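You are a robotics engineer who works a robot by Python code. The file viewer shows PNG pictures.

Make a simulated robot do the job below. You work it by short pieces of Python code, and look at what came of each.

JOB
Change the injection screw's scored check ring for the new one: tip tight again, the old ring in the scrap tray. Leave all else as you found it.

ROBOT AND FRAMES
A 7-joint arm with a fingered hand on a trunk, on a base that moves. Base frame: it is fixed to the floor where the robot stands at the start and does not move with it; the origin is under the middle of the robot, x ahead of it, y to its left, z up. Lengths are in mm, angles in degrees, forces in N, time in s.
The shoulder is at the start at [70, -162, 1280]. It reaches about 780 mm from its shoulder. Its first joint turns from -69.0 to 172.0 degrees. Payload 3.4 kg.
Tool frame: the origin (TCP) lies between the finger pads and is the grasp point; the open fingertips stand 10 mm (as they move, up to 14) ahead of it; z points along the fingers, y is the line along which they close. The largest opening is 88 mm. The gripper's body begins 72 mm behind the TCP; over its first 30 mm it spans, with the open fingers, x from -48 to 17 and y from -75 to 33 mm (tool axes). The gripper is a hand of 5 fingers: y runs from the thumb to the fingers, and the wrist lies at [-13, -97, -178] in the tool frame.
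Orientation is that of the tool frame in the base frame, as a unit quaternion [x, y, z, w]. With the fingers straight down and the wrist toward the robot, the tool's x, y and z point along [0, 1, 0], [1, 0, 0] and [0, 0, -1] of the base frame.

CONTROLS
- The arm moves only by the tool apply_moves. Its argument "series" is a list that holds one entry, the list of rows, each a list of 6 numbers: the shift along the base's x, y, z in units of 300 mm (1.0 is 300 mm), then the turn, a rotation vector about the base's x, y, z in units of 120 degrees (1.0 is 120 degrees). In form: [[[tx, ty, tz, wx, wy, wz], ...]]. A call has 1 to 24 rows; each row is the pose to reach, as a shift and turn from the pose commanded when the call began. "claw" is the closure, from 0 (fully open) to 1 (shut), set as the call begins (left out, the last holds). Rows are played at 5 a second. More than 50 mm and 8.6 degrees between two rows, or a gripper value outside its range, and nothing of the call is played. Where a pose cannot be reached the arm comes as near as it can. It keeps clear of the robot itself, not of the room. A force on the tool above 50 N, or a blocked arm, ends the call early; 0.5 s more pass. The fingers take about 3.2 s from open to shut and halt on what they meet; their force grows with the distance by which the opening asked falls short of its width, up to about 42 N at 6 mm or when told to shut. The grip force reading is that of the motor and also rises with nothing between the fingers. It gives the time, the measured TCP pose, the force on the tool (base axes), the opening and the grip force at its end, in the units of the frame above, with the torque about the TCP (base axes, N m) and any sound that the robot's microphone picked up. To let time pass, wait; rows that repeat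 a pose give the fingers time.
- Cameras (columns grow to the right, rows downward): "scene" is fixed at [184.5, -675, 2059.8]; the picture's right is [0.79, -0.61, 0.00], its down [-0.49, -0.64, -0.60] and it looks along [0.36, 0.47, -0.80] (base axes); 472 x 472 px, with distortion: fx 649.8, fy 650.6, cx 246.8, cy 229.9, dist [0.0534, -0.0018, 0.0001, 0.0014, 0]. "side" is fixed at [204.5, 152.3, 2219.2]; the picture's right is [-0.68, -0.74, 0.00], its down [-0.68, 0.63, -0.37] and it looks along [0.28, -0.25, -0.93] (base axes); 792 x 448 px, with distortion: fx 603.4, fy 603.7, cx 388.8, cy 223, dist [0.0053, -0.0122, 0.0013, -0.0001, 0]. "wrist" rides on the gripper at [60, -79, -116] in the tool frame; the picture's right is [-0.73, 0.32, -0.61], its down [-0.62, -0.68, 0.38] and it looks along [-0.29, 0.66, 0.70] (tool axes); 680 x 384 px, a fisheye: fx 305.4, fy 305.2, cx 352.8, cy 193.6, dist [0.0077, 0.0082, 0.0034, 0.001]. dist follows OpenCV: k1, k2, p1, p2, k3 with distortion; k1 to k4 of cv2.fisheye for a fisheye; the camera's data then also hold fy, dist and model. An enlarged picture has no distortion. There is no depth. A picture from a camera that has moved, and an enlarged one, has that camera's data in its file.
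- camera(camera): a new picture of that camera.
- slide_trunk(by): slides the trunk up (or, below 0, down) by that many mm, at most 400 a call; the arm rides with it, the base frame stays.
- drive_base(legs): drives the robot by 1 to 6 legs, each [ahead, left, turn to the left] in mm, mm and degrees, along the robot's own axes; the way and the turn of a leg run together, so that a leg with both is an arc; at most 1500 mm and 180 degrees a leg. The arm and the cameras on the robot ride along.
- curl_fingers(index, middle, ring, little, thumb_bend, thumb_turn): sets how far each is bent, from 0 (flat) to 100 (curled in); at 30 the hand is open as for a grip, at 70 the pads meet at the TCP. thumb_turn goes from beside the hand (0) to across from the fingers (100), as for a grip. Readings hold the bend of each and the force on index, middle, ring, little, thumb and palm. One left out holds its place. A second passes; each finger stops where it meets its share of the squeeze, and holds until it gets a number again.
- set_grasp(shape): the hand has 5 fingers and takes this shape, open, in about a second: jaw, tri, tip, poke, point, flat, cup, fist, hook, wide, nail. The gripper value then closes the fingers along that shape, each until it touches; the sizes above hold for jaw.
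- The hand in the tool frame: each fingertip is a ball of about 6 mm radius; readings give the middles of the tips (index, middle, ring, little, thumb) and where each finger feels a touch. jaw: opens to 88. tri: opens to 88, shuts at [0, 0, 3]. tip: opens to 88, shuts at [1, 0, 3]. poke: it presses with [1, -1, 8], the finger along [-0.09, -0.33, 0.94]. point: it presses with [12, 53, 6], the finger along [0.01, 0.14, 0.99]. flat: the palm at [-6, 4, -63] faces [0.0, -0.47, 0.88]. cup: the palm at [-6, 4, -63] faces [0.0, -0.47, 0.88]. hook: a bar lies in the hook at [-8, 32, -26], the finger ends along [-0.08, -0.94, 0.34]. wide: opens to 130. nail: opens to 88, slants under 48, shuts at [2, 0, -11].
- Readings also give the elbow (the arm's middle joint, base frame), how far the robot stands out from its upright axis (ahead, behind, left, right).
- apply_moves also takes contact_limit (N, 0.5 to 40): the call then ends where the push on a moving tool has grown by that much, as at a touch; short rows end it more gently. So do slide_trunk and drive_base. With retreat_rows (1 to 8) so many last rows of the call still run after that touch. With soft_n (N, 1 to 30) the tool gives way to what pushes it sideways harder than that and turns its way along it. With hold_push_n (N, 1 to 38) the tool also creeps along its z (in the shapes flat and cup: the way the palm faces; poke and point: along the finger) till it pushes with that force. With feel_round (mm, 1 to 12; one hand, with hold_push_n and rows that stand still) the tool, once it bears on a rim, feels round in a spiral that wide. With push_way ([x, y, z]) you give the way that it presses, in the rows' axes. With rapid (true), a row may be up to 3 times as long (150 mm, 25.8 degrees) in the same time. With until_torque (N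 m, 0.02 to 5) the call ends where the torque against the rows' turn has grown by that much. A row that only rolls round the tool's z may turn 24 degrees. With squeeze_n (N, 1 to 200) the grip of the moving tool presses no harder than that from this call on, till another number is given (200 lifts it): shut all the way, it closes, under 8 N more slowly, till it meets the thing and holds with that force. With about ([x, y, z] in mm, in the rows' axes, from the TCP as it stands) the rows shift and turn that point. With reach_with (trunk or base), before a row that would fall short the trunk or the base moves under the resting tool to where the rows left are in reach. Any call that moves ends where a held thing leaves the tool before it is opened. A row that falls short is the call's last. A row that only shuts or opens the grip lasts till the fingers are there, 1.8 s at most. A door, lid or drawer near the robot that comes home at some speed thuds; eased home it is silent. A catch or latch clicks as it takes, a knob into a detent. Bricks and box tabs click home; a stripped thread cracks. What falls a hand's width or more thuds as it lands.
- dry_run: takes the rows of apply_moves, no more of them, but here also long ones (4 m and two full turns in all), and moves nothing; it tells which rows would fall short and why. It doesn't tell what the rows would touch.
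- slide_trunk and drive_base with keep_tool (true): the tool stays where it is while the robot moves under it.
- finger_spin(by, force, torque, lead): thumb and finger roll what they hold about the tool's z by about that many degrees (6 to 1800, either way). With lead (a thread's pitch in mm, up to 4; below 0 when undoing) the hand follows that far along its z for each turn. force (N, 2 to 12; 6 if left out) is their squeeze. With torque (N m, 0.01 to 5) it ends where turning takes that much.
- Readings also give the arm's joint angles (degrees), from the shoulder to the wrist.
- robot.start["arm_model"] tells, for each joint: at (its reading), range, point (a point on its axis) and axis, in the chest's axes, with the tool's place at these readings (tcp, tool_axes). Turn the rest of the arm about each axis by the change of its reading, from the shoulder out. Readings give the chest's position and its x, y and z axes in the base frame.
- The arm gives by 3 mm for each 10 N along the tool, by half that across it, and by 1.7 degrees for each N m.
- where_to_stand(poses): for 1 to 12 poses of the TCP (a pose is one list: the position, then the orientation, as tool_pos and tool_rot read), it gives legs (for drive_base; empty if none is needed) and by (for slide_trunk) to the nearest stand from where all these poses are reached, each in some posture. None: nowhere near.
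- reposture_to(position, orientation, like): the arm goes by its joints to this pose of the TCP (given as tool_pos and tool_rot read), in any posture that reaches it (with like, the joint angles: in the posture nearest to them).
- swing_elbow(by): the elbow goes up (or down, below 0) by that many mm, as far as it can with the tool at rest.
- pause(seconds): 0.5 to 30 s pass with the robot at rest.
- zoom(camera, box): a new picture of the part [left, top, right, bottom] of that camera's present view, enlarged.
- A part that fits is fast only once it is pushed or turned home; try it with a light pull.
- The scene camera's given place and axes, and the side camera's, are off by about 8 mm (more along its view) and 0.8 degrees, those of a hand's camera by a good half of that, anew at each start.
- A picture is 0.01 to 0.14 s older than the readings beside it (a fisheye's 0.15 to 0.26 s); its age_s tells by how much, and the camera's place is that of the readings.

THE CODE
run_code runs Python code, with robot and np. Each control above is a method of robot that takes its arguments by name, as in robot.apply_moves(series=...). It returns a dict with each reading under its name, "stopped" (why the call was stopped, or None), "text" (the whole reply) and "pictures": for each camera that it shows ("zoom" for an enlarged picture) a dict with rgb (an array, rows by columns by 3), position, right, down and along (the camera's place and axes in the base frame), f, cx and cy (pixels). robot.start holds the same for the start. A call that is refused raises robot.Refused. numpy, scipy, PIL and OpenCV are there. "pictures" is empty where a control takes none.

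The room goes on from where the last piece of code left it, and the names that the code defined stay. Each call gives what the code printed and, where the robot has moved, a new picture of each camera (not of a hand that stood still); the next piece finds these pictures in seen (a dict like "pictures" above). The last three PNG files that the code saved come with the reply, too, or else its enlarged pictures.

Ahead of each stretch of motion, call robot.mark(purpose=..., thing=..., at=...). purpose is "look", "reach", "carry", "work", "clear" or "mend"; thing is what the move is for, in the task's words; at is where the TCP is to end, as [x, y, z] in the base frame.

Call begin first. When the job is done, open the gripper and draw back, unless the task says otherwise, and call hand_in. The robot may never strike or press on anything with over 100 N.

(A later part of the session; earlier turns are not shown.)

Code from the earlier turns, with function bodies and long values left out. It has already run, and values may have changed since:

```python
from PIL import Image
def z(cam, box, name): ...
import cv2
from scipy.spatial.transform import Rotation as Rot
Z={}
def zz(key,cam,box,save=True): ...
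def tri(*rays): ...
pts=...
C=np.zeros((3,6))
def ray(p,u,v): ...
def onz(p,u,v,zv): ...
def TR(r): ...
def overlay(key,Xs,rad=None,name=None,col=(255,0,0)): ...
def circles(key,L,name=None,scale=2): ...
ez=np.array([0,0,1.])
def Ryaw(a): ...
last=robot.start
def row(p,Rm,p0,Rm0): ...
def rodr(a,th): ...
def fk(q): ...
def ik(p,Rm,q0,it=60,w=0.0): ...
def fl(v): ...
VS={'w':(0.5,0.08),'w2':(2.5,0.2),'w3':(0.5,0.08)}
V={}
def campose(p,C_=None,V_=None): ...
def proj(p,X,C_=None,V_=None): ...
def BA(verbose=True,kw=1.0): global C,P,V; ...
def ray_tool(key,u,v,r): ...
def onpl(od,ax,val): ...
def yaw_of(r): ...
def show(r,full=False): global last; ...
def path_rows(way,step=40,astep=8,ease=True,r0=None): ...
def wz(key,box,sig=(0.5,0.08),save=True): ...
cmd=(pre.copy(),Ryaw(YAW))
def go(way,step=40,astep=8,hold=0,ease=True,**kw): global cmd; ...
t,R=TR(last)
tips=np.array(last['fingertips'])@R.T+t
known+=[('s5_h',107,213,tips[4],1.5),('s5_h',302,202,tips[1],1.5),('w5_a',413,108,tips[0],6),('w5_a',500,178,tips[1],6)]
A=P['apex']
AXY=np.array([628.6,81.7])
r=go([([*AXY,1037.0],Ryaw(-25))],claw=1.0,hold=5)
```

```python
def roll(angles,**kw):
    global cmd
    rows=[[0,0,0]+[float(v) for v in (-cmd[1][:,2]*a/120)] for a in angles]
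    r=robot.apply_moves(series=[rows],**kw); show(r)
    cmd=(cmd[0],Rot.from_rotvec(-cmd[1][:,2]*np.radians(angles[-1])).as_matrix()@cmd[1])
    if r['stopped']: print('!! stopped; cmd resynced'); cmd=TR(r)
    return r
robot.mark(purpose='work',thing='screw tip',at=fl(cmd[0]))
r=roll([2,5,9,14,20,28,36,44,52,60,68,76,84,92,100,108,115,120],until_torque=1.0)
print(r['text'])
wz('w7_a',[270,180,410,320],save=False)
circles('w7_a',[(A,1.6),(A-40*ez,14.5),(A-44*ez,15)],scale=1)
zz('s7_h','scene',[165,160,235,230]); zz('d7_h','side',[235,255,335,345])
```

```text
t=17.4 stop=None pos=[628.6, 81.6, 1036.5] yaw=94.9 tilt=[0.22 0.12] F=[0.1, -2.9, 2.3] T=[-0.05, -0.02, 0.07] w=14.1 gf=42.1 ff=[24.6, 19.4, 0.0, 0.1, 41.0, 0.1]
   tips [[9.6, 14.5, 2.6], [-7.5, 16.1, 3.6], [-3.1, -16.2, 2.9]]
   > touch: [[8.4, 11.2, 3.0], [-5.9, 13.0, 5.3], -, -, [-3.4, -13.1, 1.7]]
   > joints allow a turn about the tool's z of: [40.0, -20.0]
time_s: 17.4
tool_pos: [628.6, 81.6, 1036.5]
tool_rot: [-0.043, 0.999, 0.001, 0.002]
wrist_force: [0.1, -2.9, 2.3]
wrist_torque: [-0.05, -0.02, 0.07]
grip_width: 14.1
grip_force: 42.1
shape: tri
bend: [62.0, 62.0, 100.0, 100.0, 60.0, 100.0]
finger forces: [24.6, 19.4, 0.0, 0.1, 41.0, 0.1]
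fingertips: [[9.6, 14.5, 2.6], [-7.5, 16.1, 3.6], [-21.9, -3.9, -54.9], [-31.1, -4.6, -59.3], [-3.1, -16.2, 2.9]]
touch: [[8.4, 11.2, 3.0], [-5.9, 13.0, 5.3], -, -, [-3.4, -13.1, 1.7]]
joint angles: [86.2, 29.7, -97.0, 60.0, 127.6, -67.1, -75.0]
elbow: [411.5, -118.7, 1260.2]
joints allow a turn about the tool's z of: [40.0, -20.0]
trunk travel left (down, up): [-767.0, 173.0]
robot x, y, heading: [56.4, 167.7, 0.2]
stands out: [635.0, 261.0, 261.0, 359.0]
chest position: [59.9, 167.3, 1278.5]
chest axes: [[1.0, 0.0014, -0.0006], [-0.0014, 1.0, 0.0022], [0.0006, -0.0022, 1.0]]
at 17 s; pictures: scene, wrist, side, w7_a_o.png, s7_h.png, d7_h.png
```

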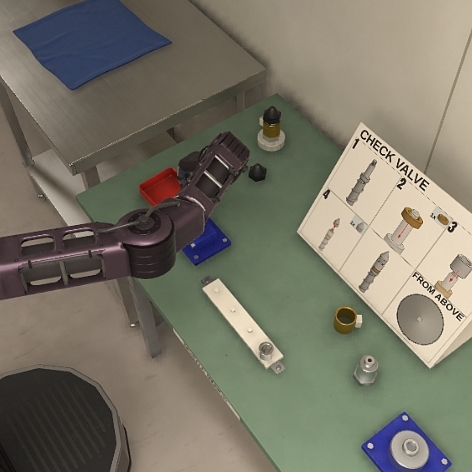

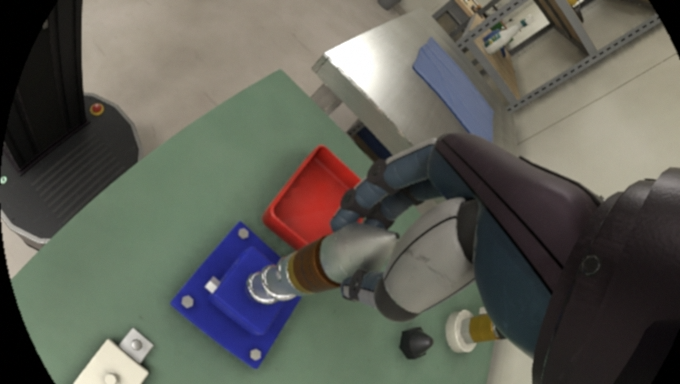

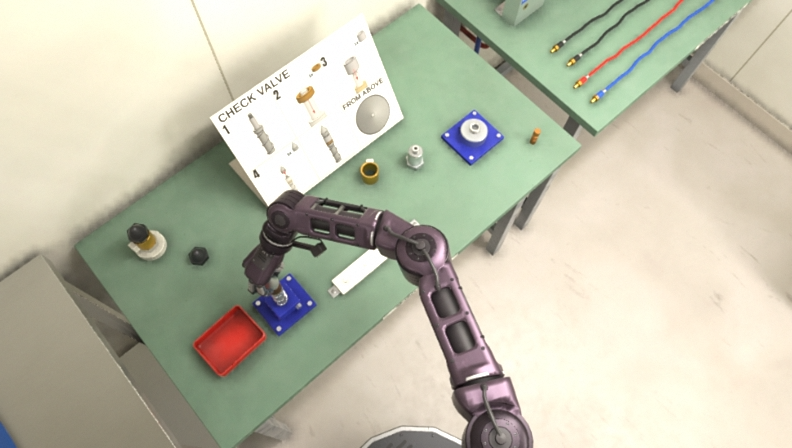

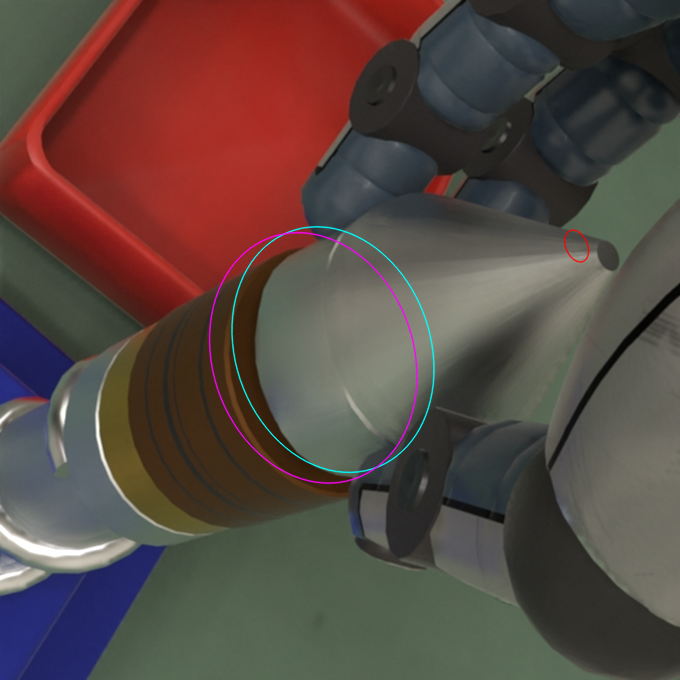

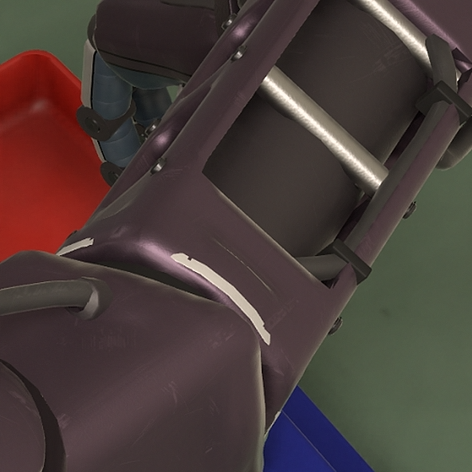

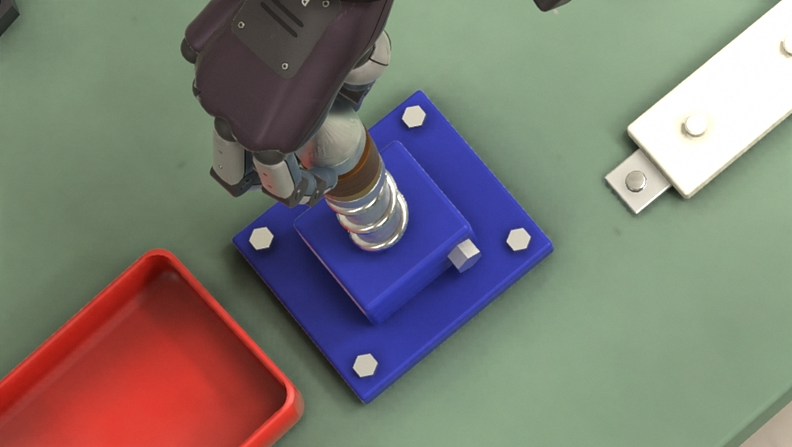

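```python
wz('w7_b',[165,215,325,375]); wz('w7_c',[90,314,160,384])
for k in ['w7_b','w7_c']: print({n:proj(Z[k],P[n]).round(1).tolist() for n in ['r1','p1','b1','b2','b3']})
wz('w7_d',[270,180,410,320],save=False)
t,R=TR(last); tips=np.array(last['fingertips'])@R.T+t
overlay('w7_d',tips[[0,1,4]],6)
```

```text
{'r1': [-141.3, 549.3], 'p1': [-379.2, 787.4], 'b1': [401.4, 59.3], 'b2': [159.5, 316.3], 'b3': [410.4, 499.3]}
{'r1': [467.6, 237.4], 'p1': [182.8, 522.4], 'b1': [1117.0, -349.0], 'b2': [827.5, -41.5], 'b3': [1127.9, 177.6]}
at 17 s; pictures: w7_b.png, w7_c.png, w7_d_o.png
```

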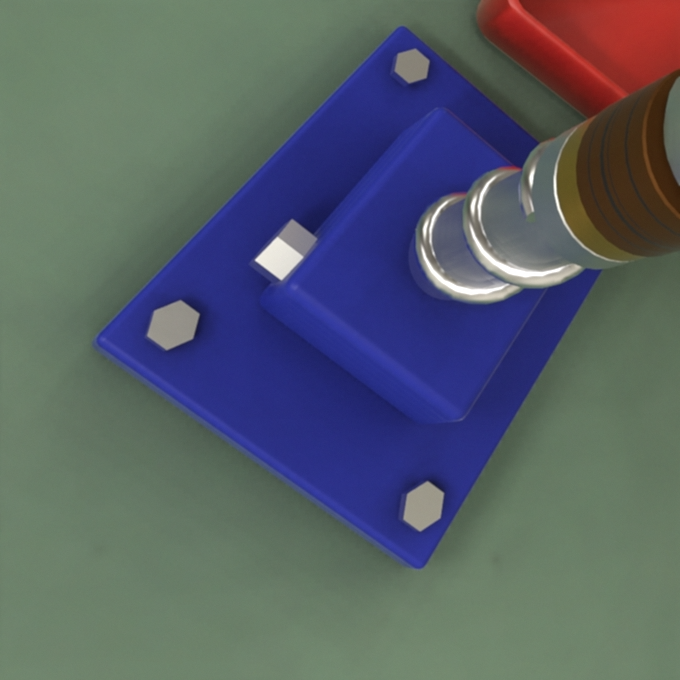

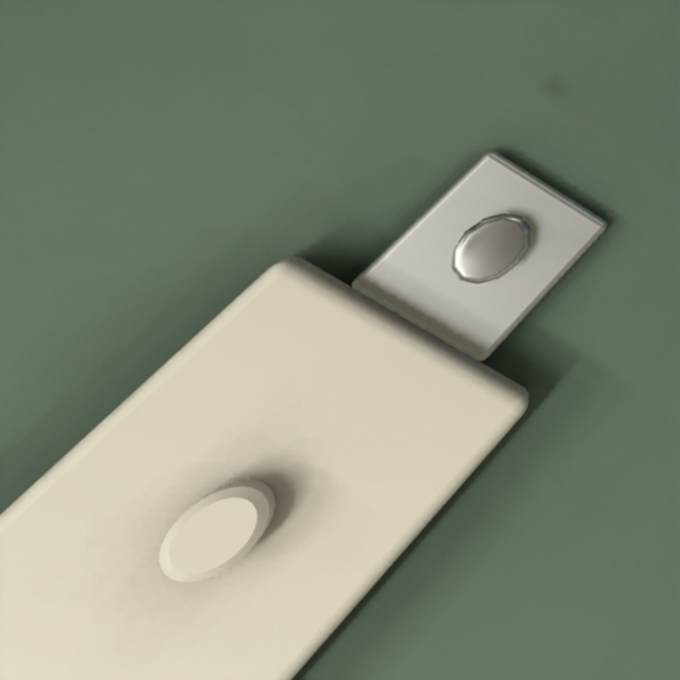

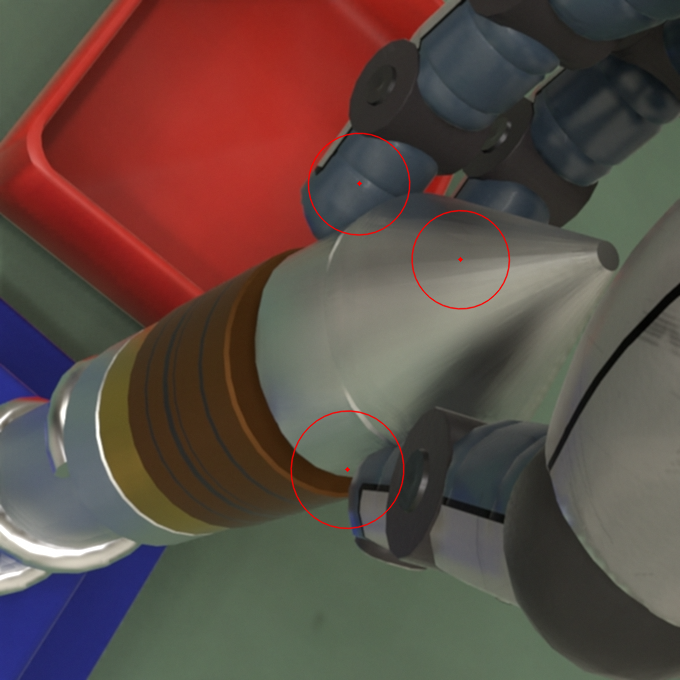

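```python
for n,u,v in [('b1',412,66),('b2',174,325),('b3',424,506.5)]: pts[n].append(('w7_b',u,v))
for n,u,v in [('r1',492,248),('p1',213,535)]: pts[n].append(('w7_c',u,v))
Z['w7_c']['sig']=2; VS['w7']=(0.8,0.15)
BA(False,0.2); A=P['apex']
def axis_h(key,u,v):
    p=Z[key]; o,Rc=campose(p,C,V); d=Rc@np.array([(u-p['cx'])/p['f'],(v-p['cy'])/p['f'],1]); d/=np.linalg.norm(d)
    return tri((o,d),(A,ez))
print(axis_h('w7_d',607.5,255), axis_h('w5_a',571.5,262))
def circles(key,L,name=None,scale=1):
    p=Z[key]; im=cv2.resize(p['rgb'],None,fx=scale,fy=scale,interpolation=cv2.INTER_CUBIC)
    th=np.linspace(0,2*np.pi,90)
    for i,(c,r) in enumerate(L):
        X=np.array(c)+r*np.stack([np.cos(th),np.sin(th),0*th],1)
        uv=(proj(p,X,C,V)+0.5)*scale-0.5
        cv2.polylines(im,[np.round(uv*16).astype(np.int32)],True,[(255,0,0),(0,255,255),(255,0,255),(0,255,0)][i%4],1,cv2.LINE_AA,4)
    Image.fromarray(im).save(name or key+'_o.png')
circles('w7_d',[(A,1.6),(A-40*ez,14.3),(A-44*ez,15),(A-68*ez,15),(A-77*ez,15)],scale=2)
circles('w5_a',[(A,1.6),(A-40*ez,14.3),(A-44*ez,15),(A-68*ez,15),(A-77*ez,15)],scale=2)
```

```text
cost 33.20293732897615 n 235
[[ -2.16   0.12 -15.76   0.27  -0.02   0.  ]
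 [ -1.02  -1.83   3.59   0.5    0.19   0.02]
 [ -1.93  -2.45  -2.44  -0.01   0.31   0.31]]
[[2.8  3.09 2.57 0.13 0.12 0.11]
 [2.8  2.55 2.4  0.11 0.11 0.11]
 [0.92 0.74 1.24 0.1  0.1  0.1 ]]
{'w': [0.17, -0.2, 0.01, -0.03, 0.09, 0.1], 'w2': [1.69, -0.44, 0.72, -0.12, 0.12, -0.04], 'w3': [0.8, 0.53, 0.83, 0.04, 0.13, -0.02], 'w4': [-0.62, -0.08, -0.06, 0.01, 0.06, -0.02], 'w5': [-0.21, -0.18, -0.82, 0.04, -0.22, -0.1], 'w6': [-0.0, 0.0, -0.0, 0.0, -0.0, 0.0], 'w7': [-0.83, -0.49, -0.07, -0.0, -0.11, 0.15]}
apex [ 629.7   82.4 1065.4] [0.6 0.6 1.4] [('s_screw', [0.2, 0.1]), ('d_screw', [-0.2, 0.3]), ('w3_a', [0.2, 0.2]), ('w4_a', [-0.4, 0.0]), ('w5_a', [0.1, -0.1])]
p1 [575.9 -57.1 872.7] [0.7 0.7 1.6] [('s_rack', [0.0, -0.0]), ('d_rack', [0.8, -0.8]), ('w_b', [-0.3, 0.0]), ('w2_b', [0.2, -0.3]), ('w5_c', [-1.4, -0.0]), ('w7_c', [-0.4, -0.6])]
ring [ 567.1 -237.9  891.2] [0.9 0.8 1.7] [('s_rack', [-0.5, 0.6]), ('d_rack', [-0.5, 0.6]), ('w_b', [0.8, -0.2]), ('w2_b', [-0.3, -0.0]), ('w5_d', [0.9, -0.8])]
[('w_fi', [5.0, 11.0]), ('w_fi', [4.0, 2.0]), ('w_fi', [6.0, 7.0]), ('w_th', [8.0, -8.0]), ('d_hand', [7.0, 5.0]), ('d_hand', [-1.0, 0.0]), ('s5_h', [-1.0, 3.0]), ('s5_h', [-4.0, -1.0]), ('w5_a', [20.0, 13.0]), ('w5_a', [15.0, 11.0])]
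(array([ 629.46884887,   82.49720651, 1066.53005968]), [0.2, 0.2]) (array([ 629.66292873,   82.36980155, 1065.38930831]), [0.0, 0.0])
at 17 s; pictures: w7_d_o.png, w5_a_o.png
```

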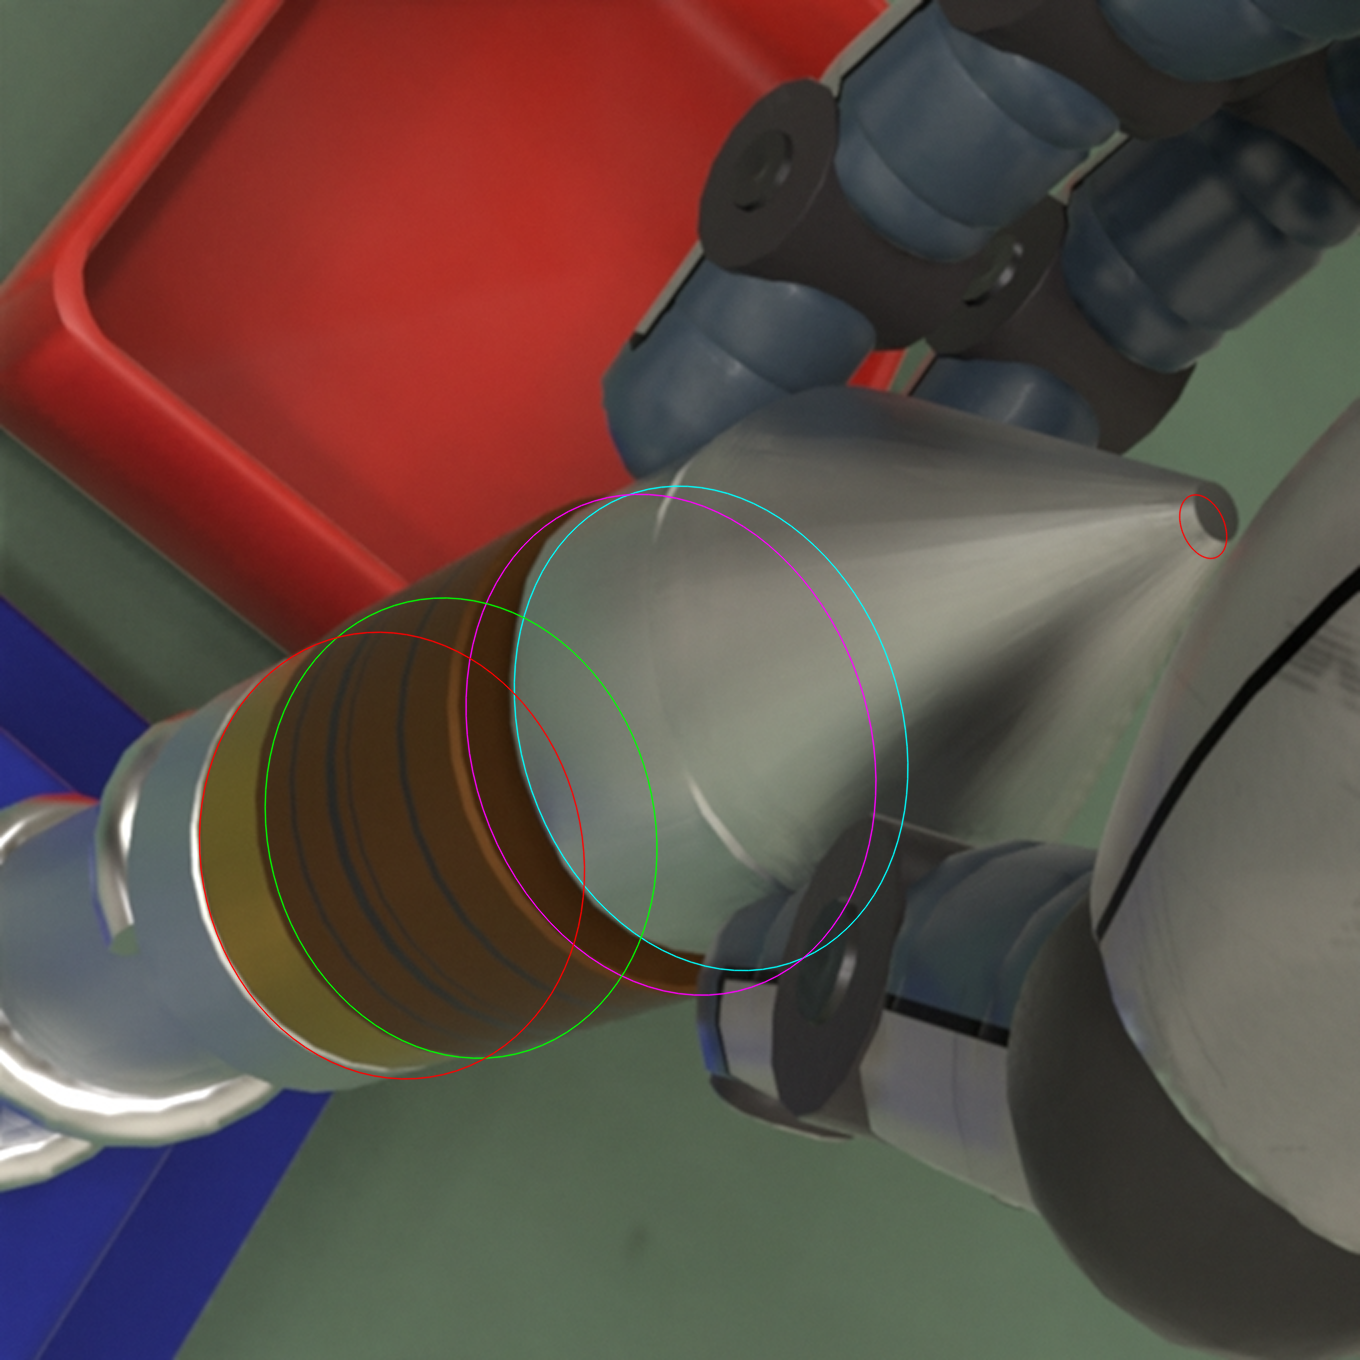

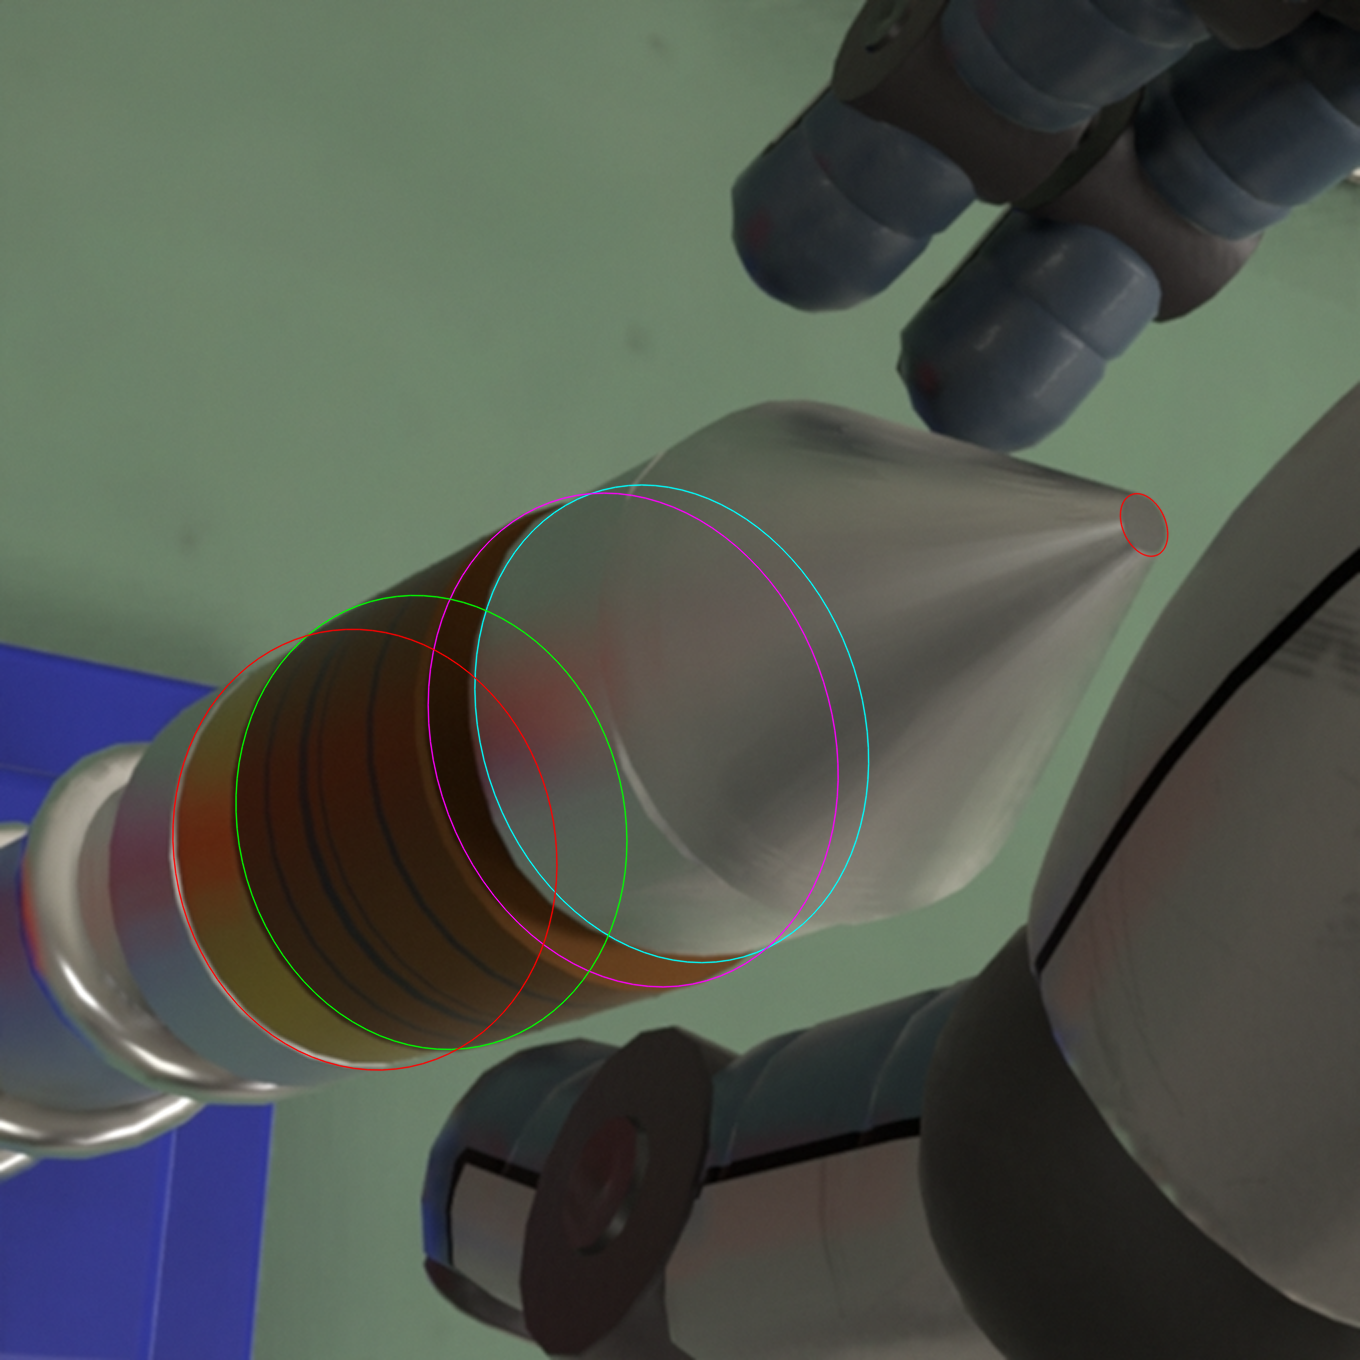

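```python
def back(yaw_to,pos,claw=0.54,n=None):
    """open, roll back; the small shift rides in the last, short row"""
    global cmd
    rv=np.degrees(Rot.from_matrix(Ryaw(yaw_to)@cmd[1].T).as_rotvec()); tot=rv[2]; s=np.sign(tot)
    n=max(2,int(np.ceil((abs(tot)-15)/20))+1)
    ang=[0]+list(np.linspace(s*8,tot-s*7,n))
    rows=[[0,0,0]+[float(v) for v in (-cmd[1][:,2]*a/120)] for a in ang]
    rows.append([float(v) for v in row(pos,Ryaw(yaw_to),*cmd)])
    r=robot.apply_moves(series=[rows],claw=claw); show(r)
    cmd=(np.array(pos,float),Ryaw(yaw_to))
    if r['stopped']: print('!! stopped; cmd resynced'); cmd=TR(r)
    return r
def grip(n,rows=1):
    r=robot.apply_moves(series=[[[0]*6]*rows],claw=1.0,squeeze_n=n); show(r); return r
AXY=np.array([629.2,82.0])
r=back(-25,[*AXY,1037.6])
wz('w8_a',[270,180,410,320],save=False); circles('w8_a',[(A,1.6),(A-77*ez,15)])
zz('s8_h','scene',[172,175,222,225])
r=grip(10,2)
wz('w9_a',[270,180,410,320],save=False); circles('w9_a',[(A,1.6),(A-77*ez,15)])
```

```text
t=20.3 stop=None pos=[629.3, 81.6, 1038.6] yaw=-25.2 tilt=[0.07 0.32] F=[-0.1, 0.3, 0.8] T=[0.02, -0.03, -0.03] w=40.9 gf=0.0 ff=[0.0, 0.0, 0.0, 0.1, 0.0, 0.0]
   tips [[6.3, 26.0, 2.9], [-7.4, 26.3, 3.0], [-0.4, -27.4, 2.6]]
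   > joints allow a turn about the tool's z of: [60.0, -60.0]
t=22.2 stop=None pos=[629.8, 82.2, 1037.4] yaw=-25.1 tilt=[0.04 0.16] F=[0.4, -0.4, 1.1] T=[-0.05, -0.06, -0.03] w=21.1 gf=7.8 ff=[2.7, 3.9, 0.0, 0.0, 6.9, 0.0]
   tips [[7.9, 15.0, 2.6], [-6.9, 17.4, 2.1], [-0.2, -18.4, 1.5]]
   > mean force: [0.21, 0.01, 0.01]
   > touch: [[5.6, 11.3, 2.7], [-7.1, 12.7, 3.4], -, -, [0.1, -15.1, 1.6]]
   > joints allow a turn about the tool's z of: [60.0, -60.0]
at 22 s; pictures: scene, wrist, side, w8_a_o.png, s8_h.png, w9_a_o.png
```

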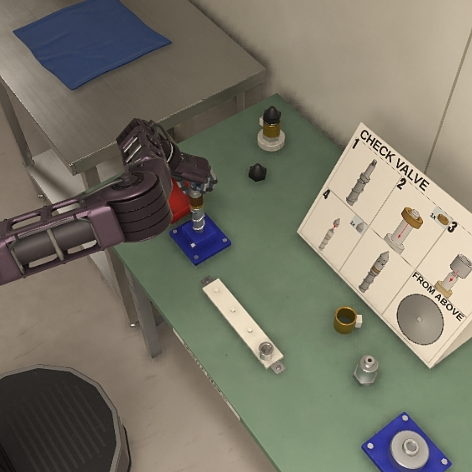

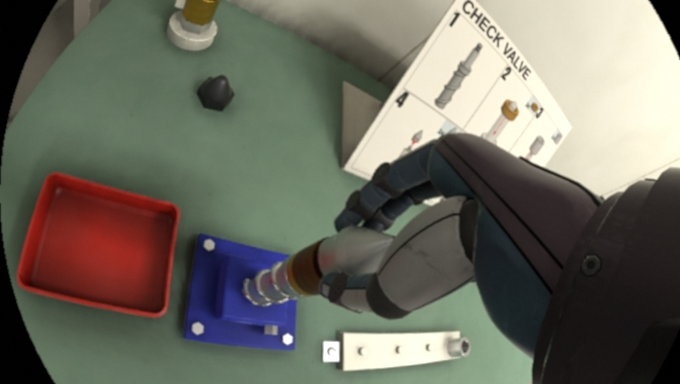

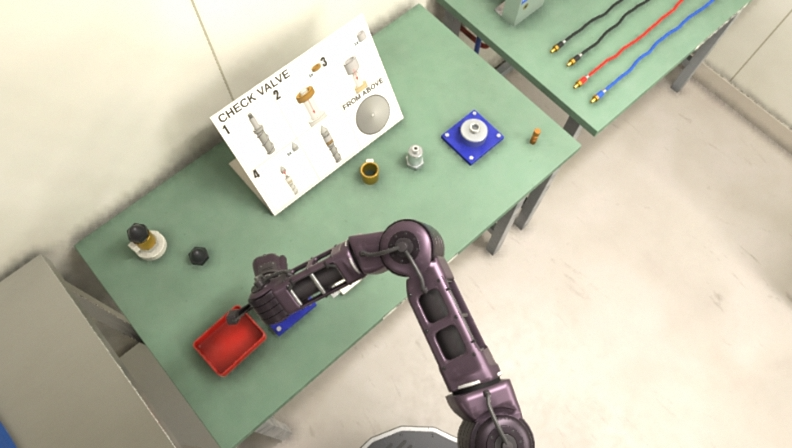

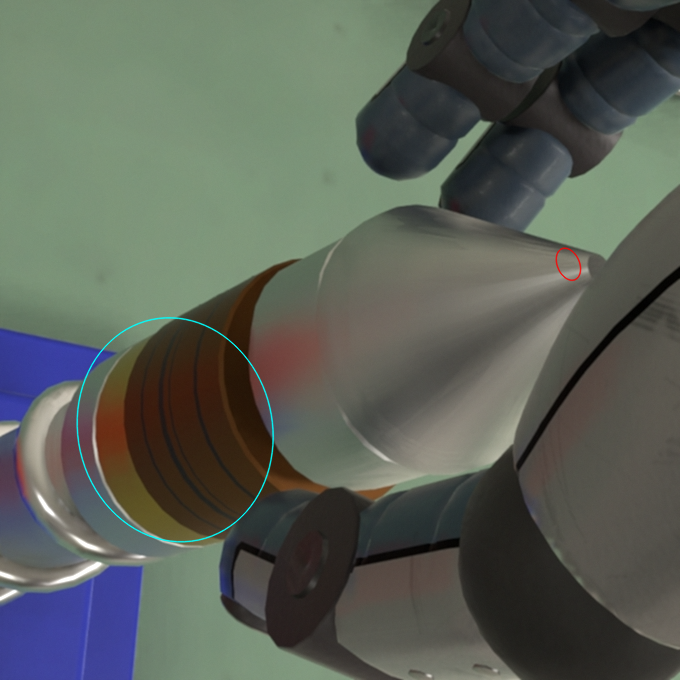

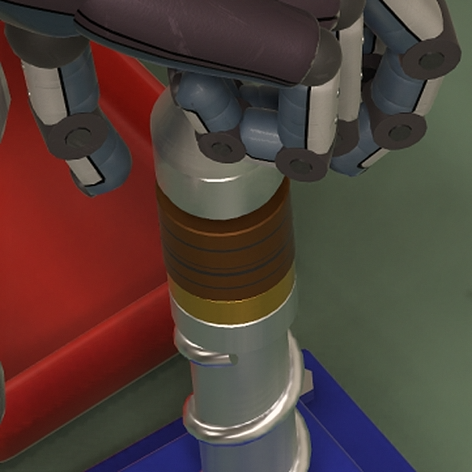

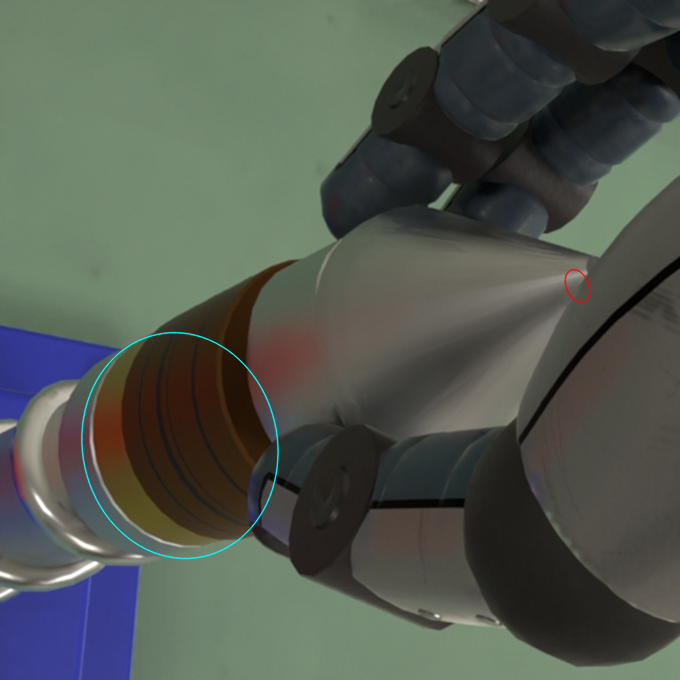

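```python
def tip_edge(key=None):
    """height of the tip's lower edge over its start height, from the scene camera"""
    p=Z[key] if key else zz('s_now','scene',[172,175,222,225],False)
    o,_=campose(p); d=(o-A)*[1,1,0]; d/=np.linalg.norm(d); im=p['rgb'].astype(np.float32)
    hs=np.arange(-50,-24,0.05); out=[]
    for a in np.radians(np.linspace(-35,5,9)):
        dd=rodr(ez,a)@d; uv=proj(p,A+14.4*dd+hs[:,None]*ez).astype(np.float32)
        c=cv2.remap(im,uv[:,:1],uv[:,1:],cv2.INTER_LINEAR)[:,0]; b=c[:,2]
        i=np.argmax(b>55); out.append(hs[i])
    return float(np.median(out))
E0=tip_edge('s_tip'); print(E0,tip_edge('s8_h')-E0)
STROKE=[7,21,37,53,69,85,101,114,120]
r=roll(STROKE,hold_push_n=2,push_way=[0,0,1]); print(r['text'])
wz('w10_a',[270,180,410,320])
```

```text
-41.00000000000051 0.4999999999999716
t=24.4 stop=None pos=[627.5, 82.4, 1038.7] yaw=95.0 tilt=[0.1  0.35] F=[-7.1, 1.1, -2.3] T=[0.0, 0.03, -0.02] w=22.1 gf=9.9 ff=[5.2, 4.9, 0.0, 0.1, 8.6, 0.0]
   tips [[6.5, 15.2, 2.8], [-6.6, 16.0, 3.0], [1.2, -19.7, 1.6]]
   > touch: [[6.2, 12.2, 2.5], [-5.2, 11.6, 3.6], -, -, [0.8, -14.9, 2.1]]
   > joints allow a turn about the tool's z of: [50.0, -10.0]
time_s: 24.4
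tool_pos: [627.5, 82.4, 1038.7]
tool_rot: [-0.044, 0.999, 0.003, 0.001]
wrist_force: [-7.1, 1.1, -2.3]
wrist_torque: [0.0, 0.03, -0.02]
grip_width: 22.1
grip_force: 9.9
shape: tri
bend: [62.0, 61.0, 100.0, 100.0, 58.0, 100.0]
finger forces: [5.2, 4.9, 0.0, 0.1, 8.6, 0.0]
fingertips: [[6.5, 15.2, 2.8], [-6.6, 16.0, 3.0], [-21.0, -3.6, -55.4], [-31.0, -4.7, -60.6], [1.2, -19.7, 1.6]]
touch: [[6.2, 12.2, 2.5], [-5.2, 11.6, 3.6], -, -, [0.8, -14.9, 2.1]]
joint angles: [84.8, 29.7, -93.9, 59.8, 125.3, -68.6, -74.3]
elbow: [412.0, -120.1, 1252.2]
joints allow a turn about the tool's z of: [50.0, -10.0]
trunk travel left (down, up): [-767.0, 173.0]
robot x, y, heading: [56.2, 167.8, 0.2]
stands out: [636.0, 261.0, 261.0, 356.0]
chest position: [59.9, 170.0, 1280.2]
chest axes: [[1.0, 0.0013, -0.0002], [-0.0013, 1.0, 0.0012], [0.0002, -0.0012, 1.0]]
at 24 s; pictures: scene, wrist, side, w10_a.png
```

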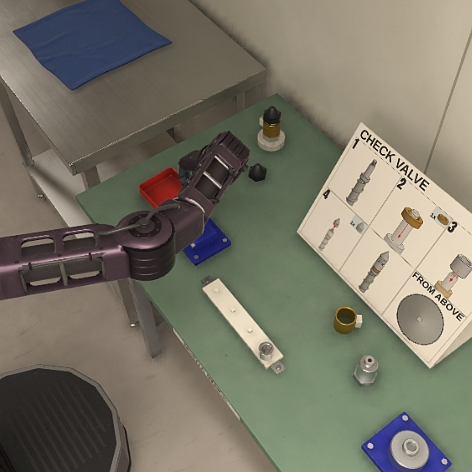

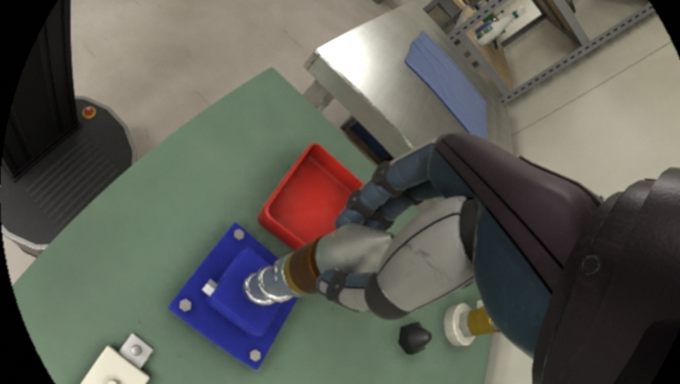

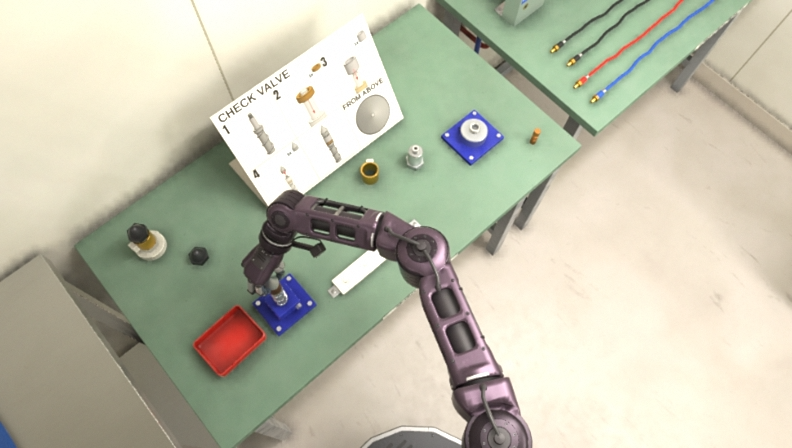

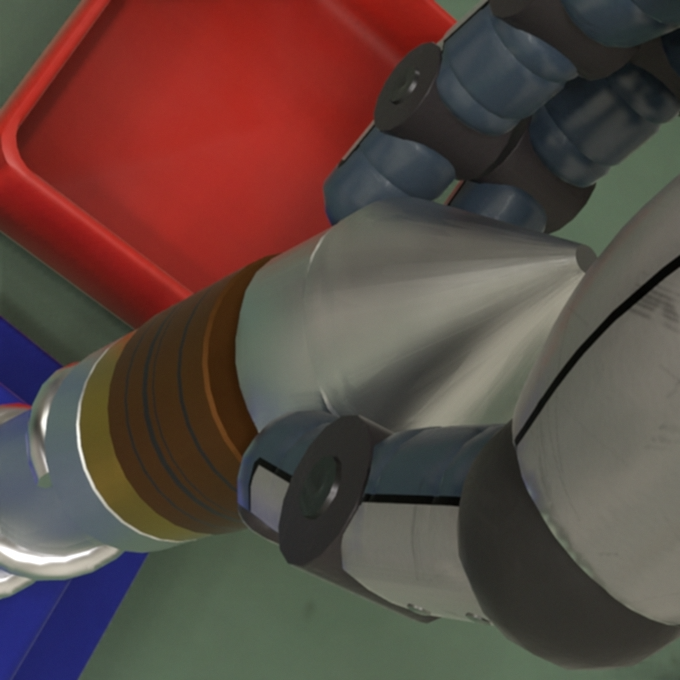

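```python
AXY=np.array([628.3,81.8]); rise=0.5; nst=2; ZG=1036.6
def sync_z():
    global cmd
    cmd=(np.array([cmd[0][0],cmd[0][1],last['tool_pos'][2]-0.3*last['wrist_force'][2]]),cmd[1])
def undo_cycle():
    global rise,nst
    sync_z()
    r=back(-25,[*AXY,ZG+rise+0.58],claw=0.57)
    if r['stopped']: return 'stop'
    rise=tip_edge()-E0; print('== strokes',nst,'rise',round(rise,2))
    r=grip(10); z0=r['tool_pos'][2]
    if r['stopped'] or r['grip_force']<3: return 'grip?'
    r=roll(STROKE,hold_push_n=2,push_way=[0,0,1]); nst+=1
    if r['stopped']: return 'stop'
    if r['tool_pos'][2]-z0>4 or r['wrist_force'][2]>-0.3: return 'free?'
for i in range(3):
    s=undo_cycle()
    if s: print(s); break
wz('w11_a',[270,180,410,320]); Image.fromarray(Z['s_now']['rgb']).save('s_now.png')
```

```text
t=27.8 stop=None pos=[629.1, 82.2, 1037.5] yaw=-24.9 tilt=[-0.06  0.1 ] F=[-0.2, 0.6, -0.4] T=[0.02, 0.05, -0.03] w=37.7 gf=0.0 ff=[0.1, 0.0, 0.0, 0.0, 0.0, 0.0]
   tips [[8.1, 25.2, 3.2], [-7.7, 24.7, 3.9], [0.2, -25.7, 2.6]]
   > joints allow a turn about the tool's z of: [60.0, -60.0]
== strokes 2 rise 1.2
t=29.3 stop=None pos=[628.9, 83.3, 1036.8] yaw=-24.7 tilt=[-0.16  0.03] F=[1.4, 0.6, -0.5] T=[-0.02, 0.02, 0.0] w=22.1 gf=7.1 ff=[3.1, 3.9, 0.0, 0.0, 6.4, 0.0]
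   tips [[7.0, 16.2, 2.5], [-8.0, 16.9, 2.6], [0.8, -17.6, 2.8]]
   > mean force: [0.64, -0.06, 0.19]
   > touch: [[5.9, 11.8, 3.5], [-6.7, 13.3, 4.5], -, -, [0.0, -14.3, 2.3]]
   > joints allow a turn about the tool's z of: [60.0, -60.0]
t=31.5 stop=None pos=[627.8, 82.0, 1038.7] yaw=95.0 tilt=[-0.01  0.23] F=[-4.8, -2.0, -0.6] T=[-0.01, 0.02, -0.02] w=21.4 gf=9.6 ff=[4.5, 4.4, 0.0, 0.0, 10.3, 0.1]
   tips [[7.6, 16.4, 3.6], [-7.1, 16.0, 3.9], [2.0, -18.0, 1.9]]
   > touch: [[6.9, 11.8, 3.8], [-6.4, 13.0, 2.9], -, -, [1.8, -14.6, 1.8]]
   > joints allow a turn about the tool's z of: [50.0, -10.0]
t=34.8 stop=None pos=[629.7, 81.5, 1038.8] yaw=-24.9 tilt=[0.19 0.12] F=[0.4, -0.6, 0.2] T=[-0.01, 0.0, 0.02] w=37.9 gf=0.1 ff=[0.0, 0.0, 0.0, 0.1, 0.1, 0.1]
   tips [[6.1, 25.7, 2.7], [-7.8, 25.0, 3.7], [-0.3, -26.6, 4.3]]
   > joints allow a turn about the tool's z of: [60.0, -60.0]
== strokes 3 rise 1.75
t=36.3 stop=None pos=[630.1, 81.7, 1038.7] yaw=-24.7 tilt=[ 0.22 -0.13] F=[1.6, -0.2, -0.3] T=[-0.03, 0.02, 0.02] w=22.1 gf=6.9 ff=[2.8, 5.1, 0.0, 0.0, 5.9, 0.1]
   tips [[6.9, 15.4, 2.9], [-7.4, 16.9, 3.7], [-0.2, -18.8, 2.2]]
   > mean force: [1.05, -0.61, 0.2]
   > touch: [[5.6, 12.4, 2.7], [-6.5, 13.2, 4.8], -, -, [-1.1, -13.7, 2.0]]
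   > joints allow a turn about the tool's z of: [60.0, -60.0]
t=38.6 stop=None pos=[626.5, 81.9, 1039.6] yaw=94.8 tilt=[0.33 0.36] F=[-6.5, -0.9, -1.4] T=[-0.03, 0.05, -0.06] w=21.4 gf=10.2 ff=[4.4, 5.7, 0.0, 0.0, 10.5, 0.0]
   tips [[8.5, 14.8, 2.1], [-6.8, 15.3, 4.1], [1.6, -19.1, 2.0]]
   > touch: [[5.9, 12.7, 3.1], [-4.7, 12.0, 4.1], -, -, [1.6, -14.7, 2.6]]
   > joints allow a turn about the tool's z of: [50.0, -10.0]
t=42.0 stop=None pos=[629.6, 82.8, 1039.1] yaw=-24.9 tilt=[-0.12  0.19] F=[-0.8, 0.1, 0.3] T=[-0.01, 0.01, 0.01] w=36.7 gf=0.0 ff=[0.0, 0.0, 0.0, 0.0, 0.1, 0.1]
   tips [[6.9, 23.8, 4.5], [-7.6, 25.4, 3.4], [-0.2, -25.7, 1.9]]
   > joints allow a turn about the tool's z of: [60.0, -60.0]
== strokes 4 rise 2.2
t=43.5 stop=None pos=[629.3, 83.0, 1039.4] yaw=-24.9 tilt=[-0.12  0.19] F=[1.1, -0.1, 0.5] T=[0.0, -0.05, -0.02] w=23.3 gf=6.6 ff=[2.3, 4.4, 0.0, 0.0, 5.7, 0.1]
   tips [[7.0, 15.9, 3.4], [-6.6, 17.1, 2.5], [1.3, -19.5, 1.8]]
   > mean force: [0.28, -0.22, 0.21]
   > touch: [[4.5, 12.5, 2.6], [-6.1, 13.0, 2.7], -, -, [-1.5, -14.5, 2.2]]
   > joints allow a turn about the tool's z of: [60.0, -60.0]
t=45.8 stop=None pos=[628.1, 82.0, 1040.5] yaw=95.0 tilt=[ 0.12 -0.22] F=[-5.0, -2.0, -2.1] T=[0.0, 0.02, -0.04] w=22.0 gf=9.9 ff=[3.2, 4.1, 0.1, 0.0, 9.5, 0.0]
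   tips [[8.3, 15.9, 2.9], [-6.7, 15.7, 2.5], [2.3, -18.7, 1.6]]
   > touch: [[5.2, 12.9, 2.8], [-5.8, 12.7, 3.0], -, -, [1.5, -15.0, 1.8]]
   > joints allow a turn about the tool's z of: [50.0, -10.0]
at 46 s; pictures: scene, wrist, side, w11_a.png, s_now.png
```

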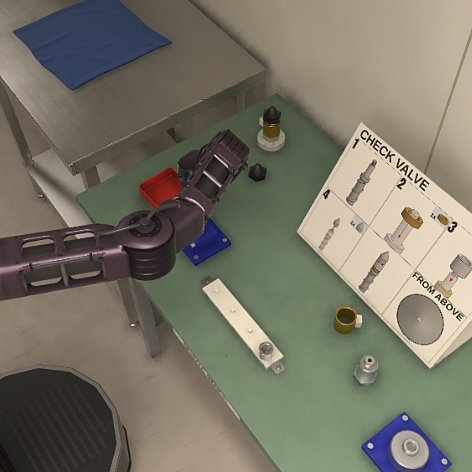

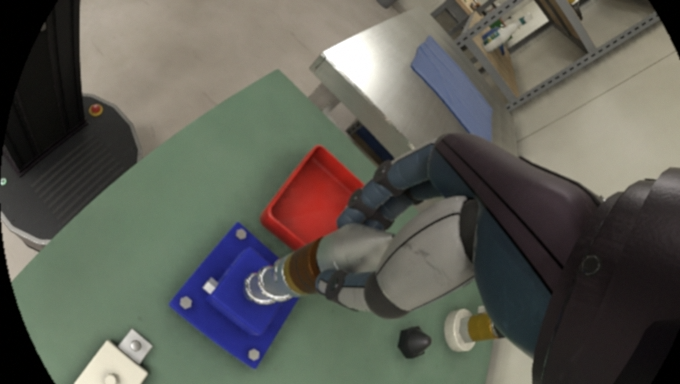

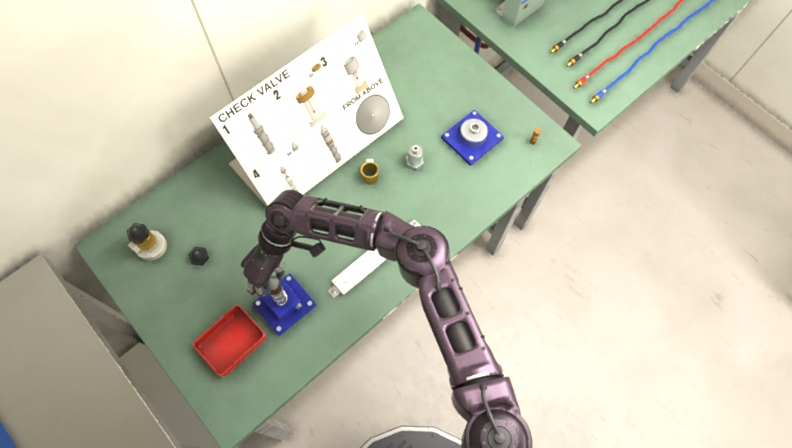

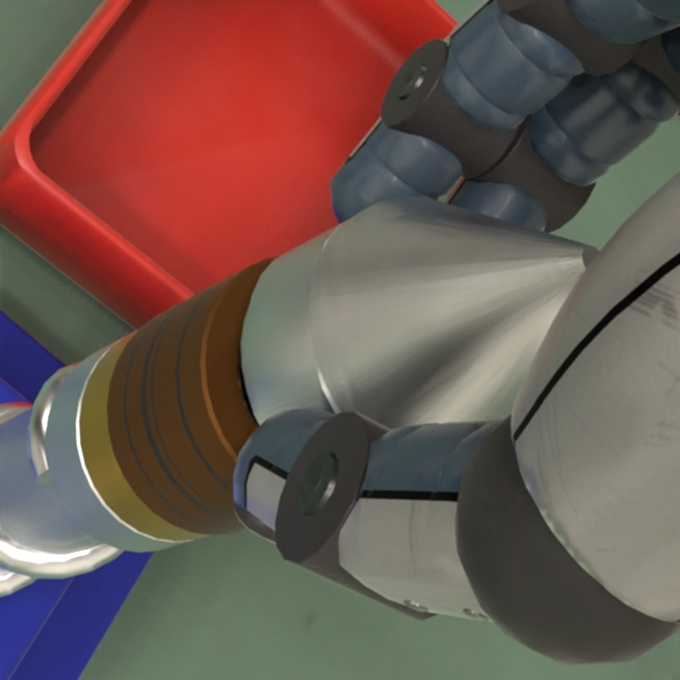

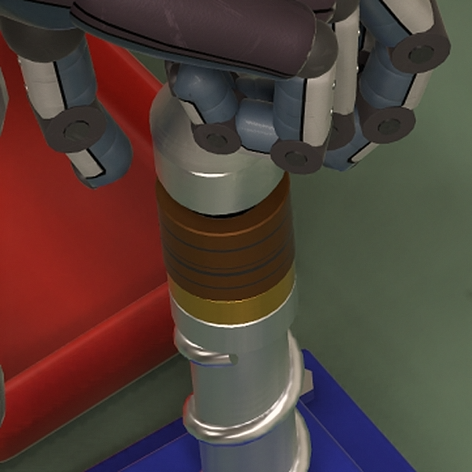

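```python
_show=show
def show(r,full=False):
    global last
    last=r
    if full: print(r['text']); return
    t,R=TR(r)
    std=('time_s','tool_','wrist_force:','wrist_torque:','grip_','shape','bend','finger forces','fingertips:','joint angles','elbow','trunk travel','robot x','stands out','chest','joints allow')
    print(f"t={r['time_s']} stop={r['stopped']} pos={r['tool_pos']} yaw={yaw_of(r):.1f} tilt={np.degrees(R[:2,2]).round(1)} F={r['wrist_force']} T={r['wrist_torque']} w={r['grip_width']} gf={r['grip_force']}",' | '.join(l for l in r['text'].split('\n') if not l.startswith(std)))
AXY=np.array([627.6,81.1])
for i in range(4):
    s=undo_cycle()
    if s: print(s); break
wz('w12_a',[270,180,410,320]); Image.fromarray(Z['s_now']['rgb']).save('s_now.png')
```

```text
t=49.1 stop=None pos=[629.5, 82.5, 1038.0] yaw=-24.9 tilt=[0. 0.] F=[-0.5, 0.2, 0.3] T=[0.02, 0.0, 0.01] w=38.0 gf=0.0 
== strokes 5 rise 2.85
t=50.6 stop=None pos=[630.0, 82.6, 1039.2] yaw=-24.9 tilt=[-0.2  0. ] F=[1.4, 0.3, 0.6] T=[-0.02, -0.02, 0.01] w=21.2 gf=7.5 mean force: [0.44, -0.02, 0.18] | touch: [[4.0, 13.5, 3.7], [-5.5, 13.1, 3.3], -, -, [-0.7, -15.0, 1.6]]
t=53.0 stop=None pos=[628.2, 81.0, 1040.2] yaw=94.8 tilt=[0.1 0. ] F=[-2.6, -0.6, 0.1] T=[-0.05, 0.02, -0.02] w=19.9 gf=10.2 touch: [[4.8, 13.2, 3.2], [-6.3, 13.2, 3.7], -, -, [2.1, -14.0, 2.8]]
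free?
at 53 s; pictures: scene, wrist, side, w12_a.png, s_now.png
```

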